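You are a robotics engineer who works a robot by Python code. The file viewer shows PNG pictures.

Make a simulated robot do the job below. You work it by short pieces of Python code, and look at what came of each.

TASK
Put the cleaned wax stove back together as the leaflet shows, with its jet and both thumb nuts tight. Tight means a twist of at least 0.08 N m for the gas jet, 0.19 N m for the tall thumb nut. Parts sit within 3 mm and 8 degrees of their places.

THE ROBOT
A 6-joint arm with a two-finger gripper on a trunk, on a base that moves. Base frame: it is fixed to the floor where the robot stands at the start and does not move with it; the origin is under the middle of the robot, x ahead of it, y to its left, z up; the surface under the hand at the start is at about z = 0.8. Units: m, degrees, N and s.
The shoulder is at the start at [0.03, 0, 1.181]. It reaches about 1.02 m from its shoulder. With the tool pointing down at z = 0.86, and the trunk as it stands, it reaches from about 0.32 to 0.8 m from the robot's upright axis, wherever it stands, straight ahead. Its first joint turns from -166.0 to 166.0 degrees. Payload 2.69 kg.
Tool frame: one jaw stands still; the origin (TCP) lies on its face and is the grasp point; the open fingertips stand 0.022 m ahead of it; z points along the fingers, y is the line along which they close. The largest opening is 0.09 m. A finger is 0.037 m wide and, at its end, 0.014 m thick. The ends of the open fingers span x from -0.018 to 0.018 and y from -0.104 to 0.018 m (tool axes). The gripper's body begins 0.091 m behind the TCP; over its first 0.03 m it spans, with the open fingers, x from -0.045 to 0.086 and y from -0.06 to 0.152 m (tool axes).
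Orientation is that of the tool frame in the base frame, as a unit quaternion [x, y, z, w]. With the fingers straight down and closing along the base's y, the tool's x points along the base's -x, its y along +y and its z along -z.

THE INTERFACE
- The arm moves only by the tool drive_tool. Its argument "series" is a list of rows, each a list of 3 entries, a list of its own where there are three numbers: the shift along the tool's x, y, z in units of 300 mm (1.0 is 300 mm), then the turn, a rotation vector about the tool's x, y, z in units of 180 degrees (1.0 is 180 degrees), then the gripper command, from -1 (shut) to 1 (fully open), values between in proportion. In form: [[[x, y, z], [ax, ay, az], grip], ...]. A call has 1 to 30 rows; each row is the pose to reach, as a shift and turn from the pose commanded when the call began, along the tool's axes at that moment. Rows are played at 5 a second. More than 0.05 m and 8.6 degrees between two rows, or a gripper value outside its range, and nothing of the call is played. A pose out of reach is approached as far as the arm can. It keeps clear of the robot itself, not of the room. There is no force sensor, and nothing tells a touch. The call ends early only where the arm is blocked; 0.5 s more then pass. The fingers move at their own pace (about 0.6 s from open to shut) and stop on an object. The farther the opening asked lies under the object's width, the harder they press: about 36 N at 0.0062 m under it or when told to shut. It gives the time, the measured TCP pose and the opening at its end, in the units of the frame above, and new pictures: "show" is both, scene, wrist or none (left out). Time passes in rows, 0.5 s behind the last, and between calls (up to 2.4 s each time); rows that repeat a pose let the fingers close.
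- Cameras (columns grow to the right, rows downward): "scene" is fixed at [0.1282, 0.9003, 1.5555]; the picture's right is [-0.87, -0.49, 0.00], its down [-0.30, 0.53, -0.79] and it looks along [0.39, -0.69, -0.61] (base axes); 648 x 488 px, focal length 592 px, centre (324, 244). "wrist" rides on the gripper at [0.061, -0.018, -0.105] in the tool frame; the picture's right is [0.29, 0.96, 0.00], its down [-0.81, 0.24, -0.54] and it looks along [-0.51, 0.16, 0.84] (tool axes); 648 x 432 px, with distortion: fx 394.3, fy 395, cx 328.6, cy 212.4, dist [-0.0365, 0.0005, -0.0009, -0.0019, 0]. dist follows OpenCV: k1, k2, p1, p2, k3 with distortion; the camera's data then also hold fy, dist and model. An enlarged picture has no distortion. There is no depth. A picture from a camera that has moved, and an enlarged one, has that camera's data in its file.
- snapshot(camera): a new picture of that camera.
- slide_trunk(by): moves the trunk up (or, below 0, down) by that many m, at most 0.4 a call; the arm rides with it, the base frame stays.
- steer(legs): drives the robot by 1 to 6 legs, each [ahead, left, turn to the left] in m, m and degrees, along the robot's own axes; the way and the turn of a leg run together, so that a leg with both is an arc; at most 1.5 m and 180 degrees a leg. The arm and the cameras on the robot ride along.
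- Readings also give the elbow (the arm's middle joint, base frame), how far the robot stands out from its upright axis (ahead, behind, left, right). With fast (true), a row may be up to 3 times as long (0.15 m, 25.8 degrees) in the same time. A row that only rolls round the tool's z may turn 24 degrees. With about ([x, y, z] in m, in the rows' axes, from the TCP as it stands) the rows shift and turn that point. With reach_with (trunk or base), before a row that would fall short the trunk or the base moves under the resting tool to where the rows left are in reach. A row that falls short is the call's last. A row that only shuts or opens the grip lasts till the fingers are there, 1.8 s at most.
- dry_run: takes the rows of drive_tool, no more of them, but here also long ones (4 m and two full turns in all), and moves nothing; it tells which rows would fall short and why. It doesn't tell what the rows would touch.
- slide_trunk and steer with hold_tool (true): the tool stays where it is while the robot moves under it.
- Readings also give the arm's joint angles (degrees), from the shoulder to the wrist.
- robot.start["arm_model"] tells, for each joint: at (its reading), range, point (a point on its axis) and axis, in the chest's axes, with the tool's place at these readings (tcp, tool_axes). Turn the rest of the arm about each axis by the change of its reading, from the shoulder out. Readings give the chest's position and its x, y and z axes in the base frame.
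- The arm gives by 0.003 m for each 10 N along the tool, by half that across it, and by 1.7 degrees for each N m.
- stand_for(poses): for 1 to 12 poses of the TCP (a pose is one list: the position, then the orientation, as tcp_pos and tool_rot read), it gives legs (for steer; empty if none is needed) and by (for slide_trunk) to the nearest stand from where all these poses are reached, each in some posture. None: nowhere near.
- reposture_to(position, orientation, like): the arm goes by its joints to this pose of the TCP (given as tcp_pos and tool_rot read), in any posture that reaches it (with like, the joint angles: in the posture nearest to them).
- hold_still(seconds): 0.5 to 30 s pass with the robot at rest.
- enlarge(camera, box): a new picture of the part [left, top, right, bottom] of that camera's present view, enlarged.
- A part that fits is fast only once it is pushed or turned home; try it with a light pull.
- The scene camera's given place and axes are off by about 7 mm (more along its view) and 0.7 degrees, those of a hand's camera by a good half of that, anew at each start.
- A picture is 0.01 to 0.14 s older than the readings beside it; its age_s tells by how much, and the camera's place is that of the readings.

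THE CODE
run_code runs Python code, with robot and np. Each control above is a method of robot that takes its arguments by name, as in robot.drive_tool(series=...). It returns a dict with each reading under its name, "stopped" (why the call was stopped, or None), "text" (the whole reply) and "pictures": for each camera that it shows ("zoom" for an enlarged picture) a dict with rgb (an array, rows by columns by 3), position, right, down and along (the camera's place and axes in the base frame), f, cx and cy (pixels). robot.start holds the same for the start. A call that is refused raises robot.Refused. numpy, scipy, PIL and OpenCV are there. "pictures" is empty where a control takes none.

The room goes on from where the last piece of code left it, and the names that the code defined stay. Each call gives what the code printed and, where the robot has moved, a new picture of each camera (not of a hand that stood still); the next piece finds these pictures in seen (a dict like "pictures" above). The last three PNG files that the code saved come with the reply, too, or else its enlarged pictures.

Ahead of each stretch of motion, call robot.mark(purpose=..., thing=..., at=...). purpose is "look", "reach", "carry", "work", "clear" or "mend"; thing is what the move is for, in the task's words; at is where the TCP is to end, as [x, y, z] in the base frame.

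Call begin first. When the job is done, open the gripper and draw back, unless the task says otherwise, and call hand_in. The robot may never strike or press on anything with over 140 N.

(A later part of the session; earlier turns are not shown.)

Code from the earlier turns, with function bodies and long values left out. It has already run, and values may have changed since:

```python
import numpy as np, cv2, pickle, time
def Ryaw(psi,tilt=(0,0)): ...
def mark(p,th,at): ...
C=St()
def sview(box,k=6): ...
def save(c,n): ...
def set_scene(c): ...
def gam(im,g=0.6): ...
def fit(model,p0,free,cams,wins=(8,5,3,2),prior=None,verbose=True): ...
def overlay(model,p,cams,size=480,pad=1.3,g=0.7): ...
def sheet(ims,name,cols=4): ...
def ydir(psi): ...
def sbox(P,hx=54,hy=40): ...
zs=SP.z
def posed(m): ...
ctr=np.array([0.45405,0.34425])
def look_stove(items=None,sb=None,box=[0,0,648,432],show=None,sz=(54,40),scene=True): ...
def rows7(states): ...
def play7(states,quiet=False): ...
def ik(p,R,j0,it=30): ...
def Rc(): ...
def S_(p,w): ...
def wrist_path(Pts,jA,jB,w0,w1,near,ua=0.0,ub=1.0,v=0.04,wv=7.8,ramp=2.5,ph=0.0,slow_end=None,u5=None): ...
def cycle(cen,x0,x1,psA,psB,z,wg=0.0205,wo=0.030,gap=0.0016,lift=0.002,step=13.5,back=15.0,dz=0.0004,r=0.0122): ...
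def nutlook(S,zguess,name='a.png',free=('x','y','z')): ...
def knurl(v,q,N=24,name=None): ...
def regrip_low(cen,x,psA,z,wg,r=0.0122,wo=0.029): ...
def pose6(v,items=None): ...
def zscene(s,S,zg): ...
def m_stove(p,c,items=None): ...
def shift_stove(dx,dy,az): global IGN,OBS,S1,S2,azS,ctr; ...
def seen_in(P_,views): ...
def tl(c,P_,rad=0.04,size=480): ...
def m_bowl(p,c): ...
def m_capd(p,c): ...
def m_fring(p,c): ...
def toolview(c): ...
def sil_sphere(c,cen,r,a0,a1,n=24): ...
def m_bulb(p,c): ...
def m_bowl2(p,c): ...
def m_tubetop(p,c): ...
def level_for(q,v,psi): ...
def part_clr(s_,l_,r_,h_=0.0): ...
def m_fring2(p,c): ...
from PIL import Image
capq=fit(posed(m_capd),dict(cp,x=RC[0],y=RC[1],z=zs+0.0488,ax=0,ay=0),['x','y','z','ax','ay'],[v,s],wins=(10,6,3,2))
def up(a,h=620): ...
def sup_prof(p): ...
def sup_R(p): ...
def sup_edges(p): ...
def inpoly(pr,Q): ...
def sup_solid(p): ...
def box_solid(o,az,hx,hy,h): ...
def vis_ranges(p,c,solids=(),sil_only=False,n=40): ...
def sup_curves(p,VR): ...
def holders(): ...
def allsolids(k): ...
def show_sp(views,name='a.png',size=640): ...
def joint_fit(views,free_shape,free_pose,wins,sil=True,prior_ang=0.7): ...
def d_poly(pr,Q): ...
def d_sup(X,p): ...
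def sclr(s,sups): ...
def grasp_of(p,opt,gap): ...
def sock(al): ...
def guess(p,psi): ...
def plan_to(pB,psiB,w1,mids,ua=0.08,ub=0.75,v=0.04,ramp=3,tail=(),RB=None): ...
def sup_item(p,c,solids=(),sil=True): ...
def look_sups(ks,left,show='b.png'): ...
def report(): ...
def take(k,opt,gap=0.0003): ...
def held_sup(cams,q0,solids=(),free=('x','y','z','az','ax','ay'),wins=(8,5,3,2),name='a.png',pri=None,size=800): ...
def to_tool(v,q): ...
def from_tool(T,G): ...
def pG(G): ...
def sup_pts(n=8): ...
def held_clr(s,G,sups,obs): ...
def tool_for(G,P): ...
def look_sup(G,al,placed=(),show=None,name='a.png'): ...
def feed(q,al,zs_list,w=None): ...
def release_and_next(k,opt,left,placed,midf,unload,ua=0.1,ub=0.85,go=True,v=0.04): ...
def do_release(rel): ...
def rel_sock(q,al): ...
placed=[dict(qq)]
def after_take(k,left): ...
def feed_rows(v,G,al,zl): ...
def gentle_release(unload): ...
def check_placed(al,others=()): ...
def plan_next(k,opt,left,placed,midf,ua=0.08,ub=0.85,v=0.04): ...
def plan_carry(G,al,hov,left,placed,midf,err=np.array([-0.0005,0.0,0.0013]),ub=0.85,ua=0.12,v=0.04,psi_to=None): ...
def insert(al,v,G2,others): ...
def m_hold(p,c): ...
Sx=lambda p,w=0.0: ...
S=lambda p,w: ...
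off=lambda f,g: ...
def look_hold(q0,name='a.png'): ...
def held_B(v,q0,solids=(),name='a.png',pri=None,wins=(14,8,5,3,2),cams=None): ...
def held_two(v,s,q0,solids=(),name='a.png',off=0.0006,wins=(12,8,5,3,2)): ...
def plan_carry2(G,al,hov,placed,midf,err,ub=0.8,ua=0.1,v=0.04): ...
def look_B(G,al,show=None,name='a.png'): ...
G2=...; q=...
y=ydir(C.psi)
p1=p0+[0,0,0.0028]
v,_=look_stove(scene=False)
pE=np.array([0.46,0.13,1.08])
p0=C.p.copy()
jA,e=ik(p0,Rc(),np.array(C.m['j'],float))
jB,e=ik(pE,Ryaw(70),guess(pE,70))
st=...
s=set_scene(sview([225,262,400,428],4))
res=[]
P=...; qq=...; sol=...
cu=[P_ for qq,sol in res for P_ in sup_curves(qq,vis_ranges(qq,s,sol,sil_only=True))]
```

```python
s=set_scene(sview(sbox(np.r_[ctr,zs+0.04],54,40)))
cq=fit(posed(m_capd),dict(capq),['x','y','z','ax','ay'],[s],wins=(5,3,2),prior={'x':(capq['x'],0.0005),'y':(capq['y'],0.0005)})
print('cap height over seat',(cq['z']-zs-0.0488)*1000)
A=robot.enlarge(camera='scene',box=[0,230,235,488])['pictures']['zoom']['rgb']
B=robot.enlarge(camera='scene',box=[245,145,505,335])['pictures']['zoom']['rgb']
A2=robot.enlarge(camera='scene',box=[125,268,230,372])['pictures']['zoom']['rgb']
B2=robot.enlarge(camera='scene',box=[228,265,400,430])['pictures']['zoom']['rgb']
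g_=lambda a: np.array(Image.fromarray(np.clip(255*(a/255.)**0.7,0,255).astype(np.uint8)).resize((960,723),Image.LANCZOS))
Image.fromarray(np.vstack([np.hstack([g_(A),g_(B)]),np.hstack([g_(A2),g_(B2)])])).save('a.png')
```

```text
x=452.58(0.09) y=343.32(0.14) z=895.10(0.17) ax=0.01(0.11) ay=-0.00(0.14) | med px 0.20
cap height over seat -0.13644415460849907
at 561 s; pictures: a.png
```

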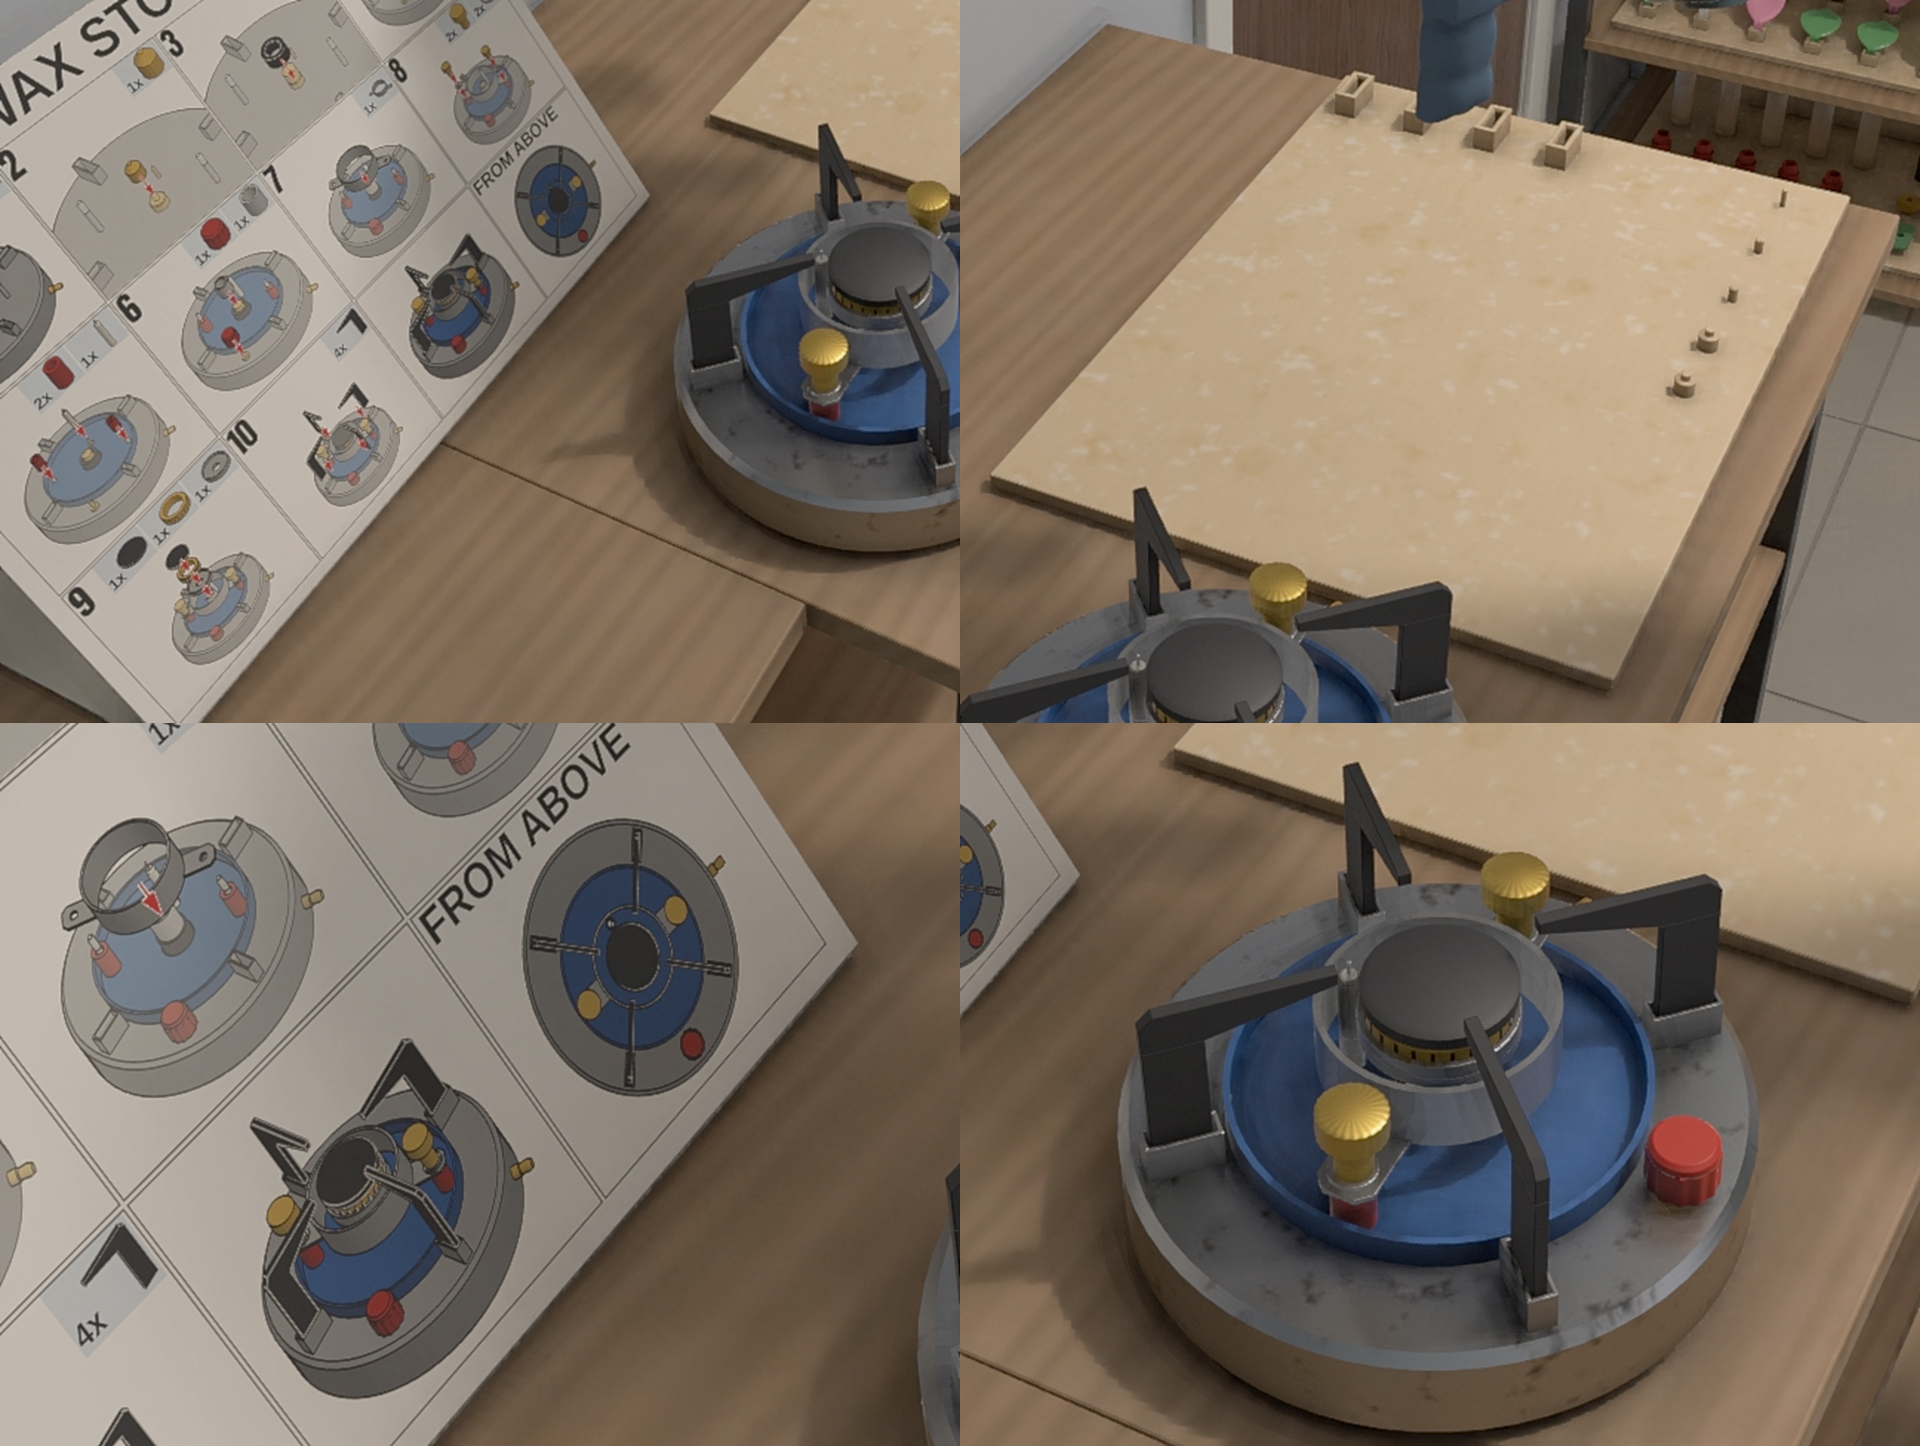

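Request:
hand_in()

```text
Handed in.
```

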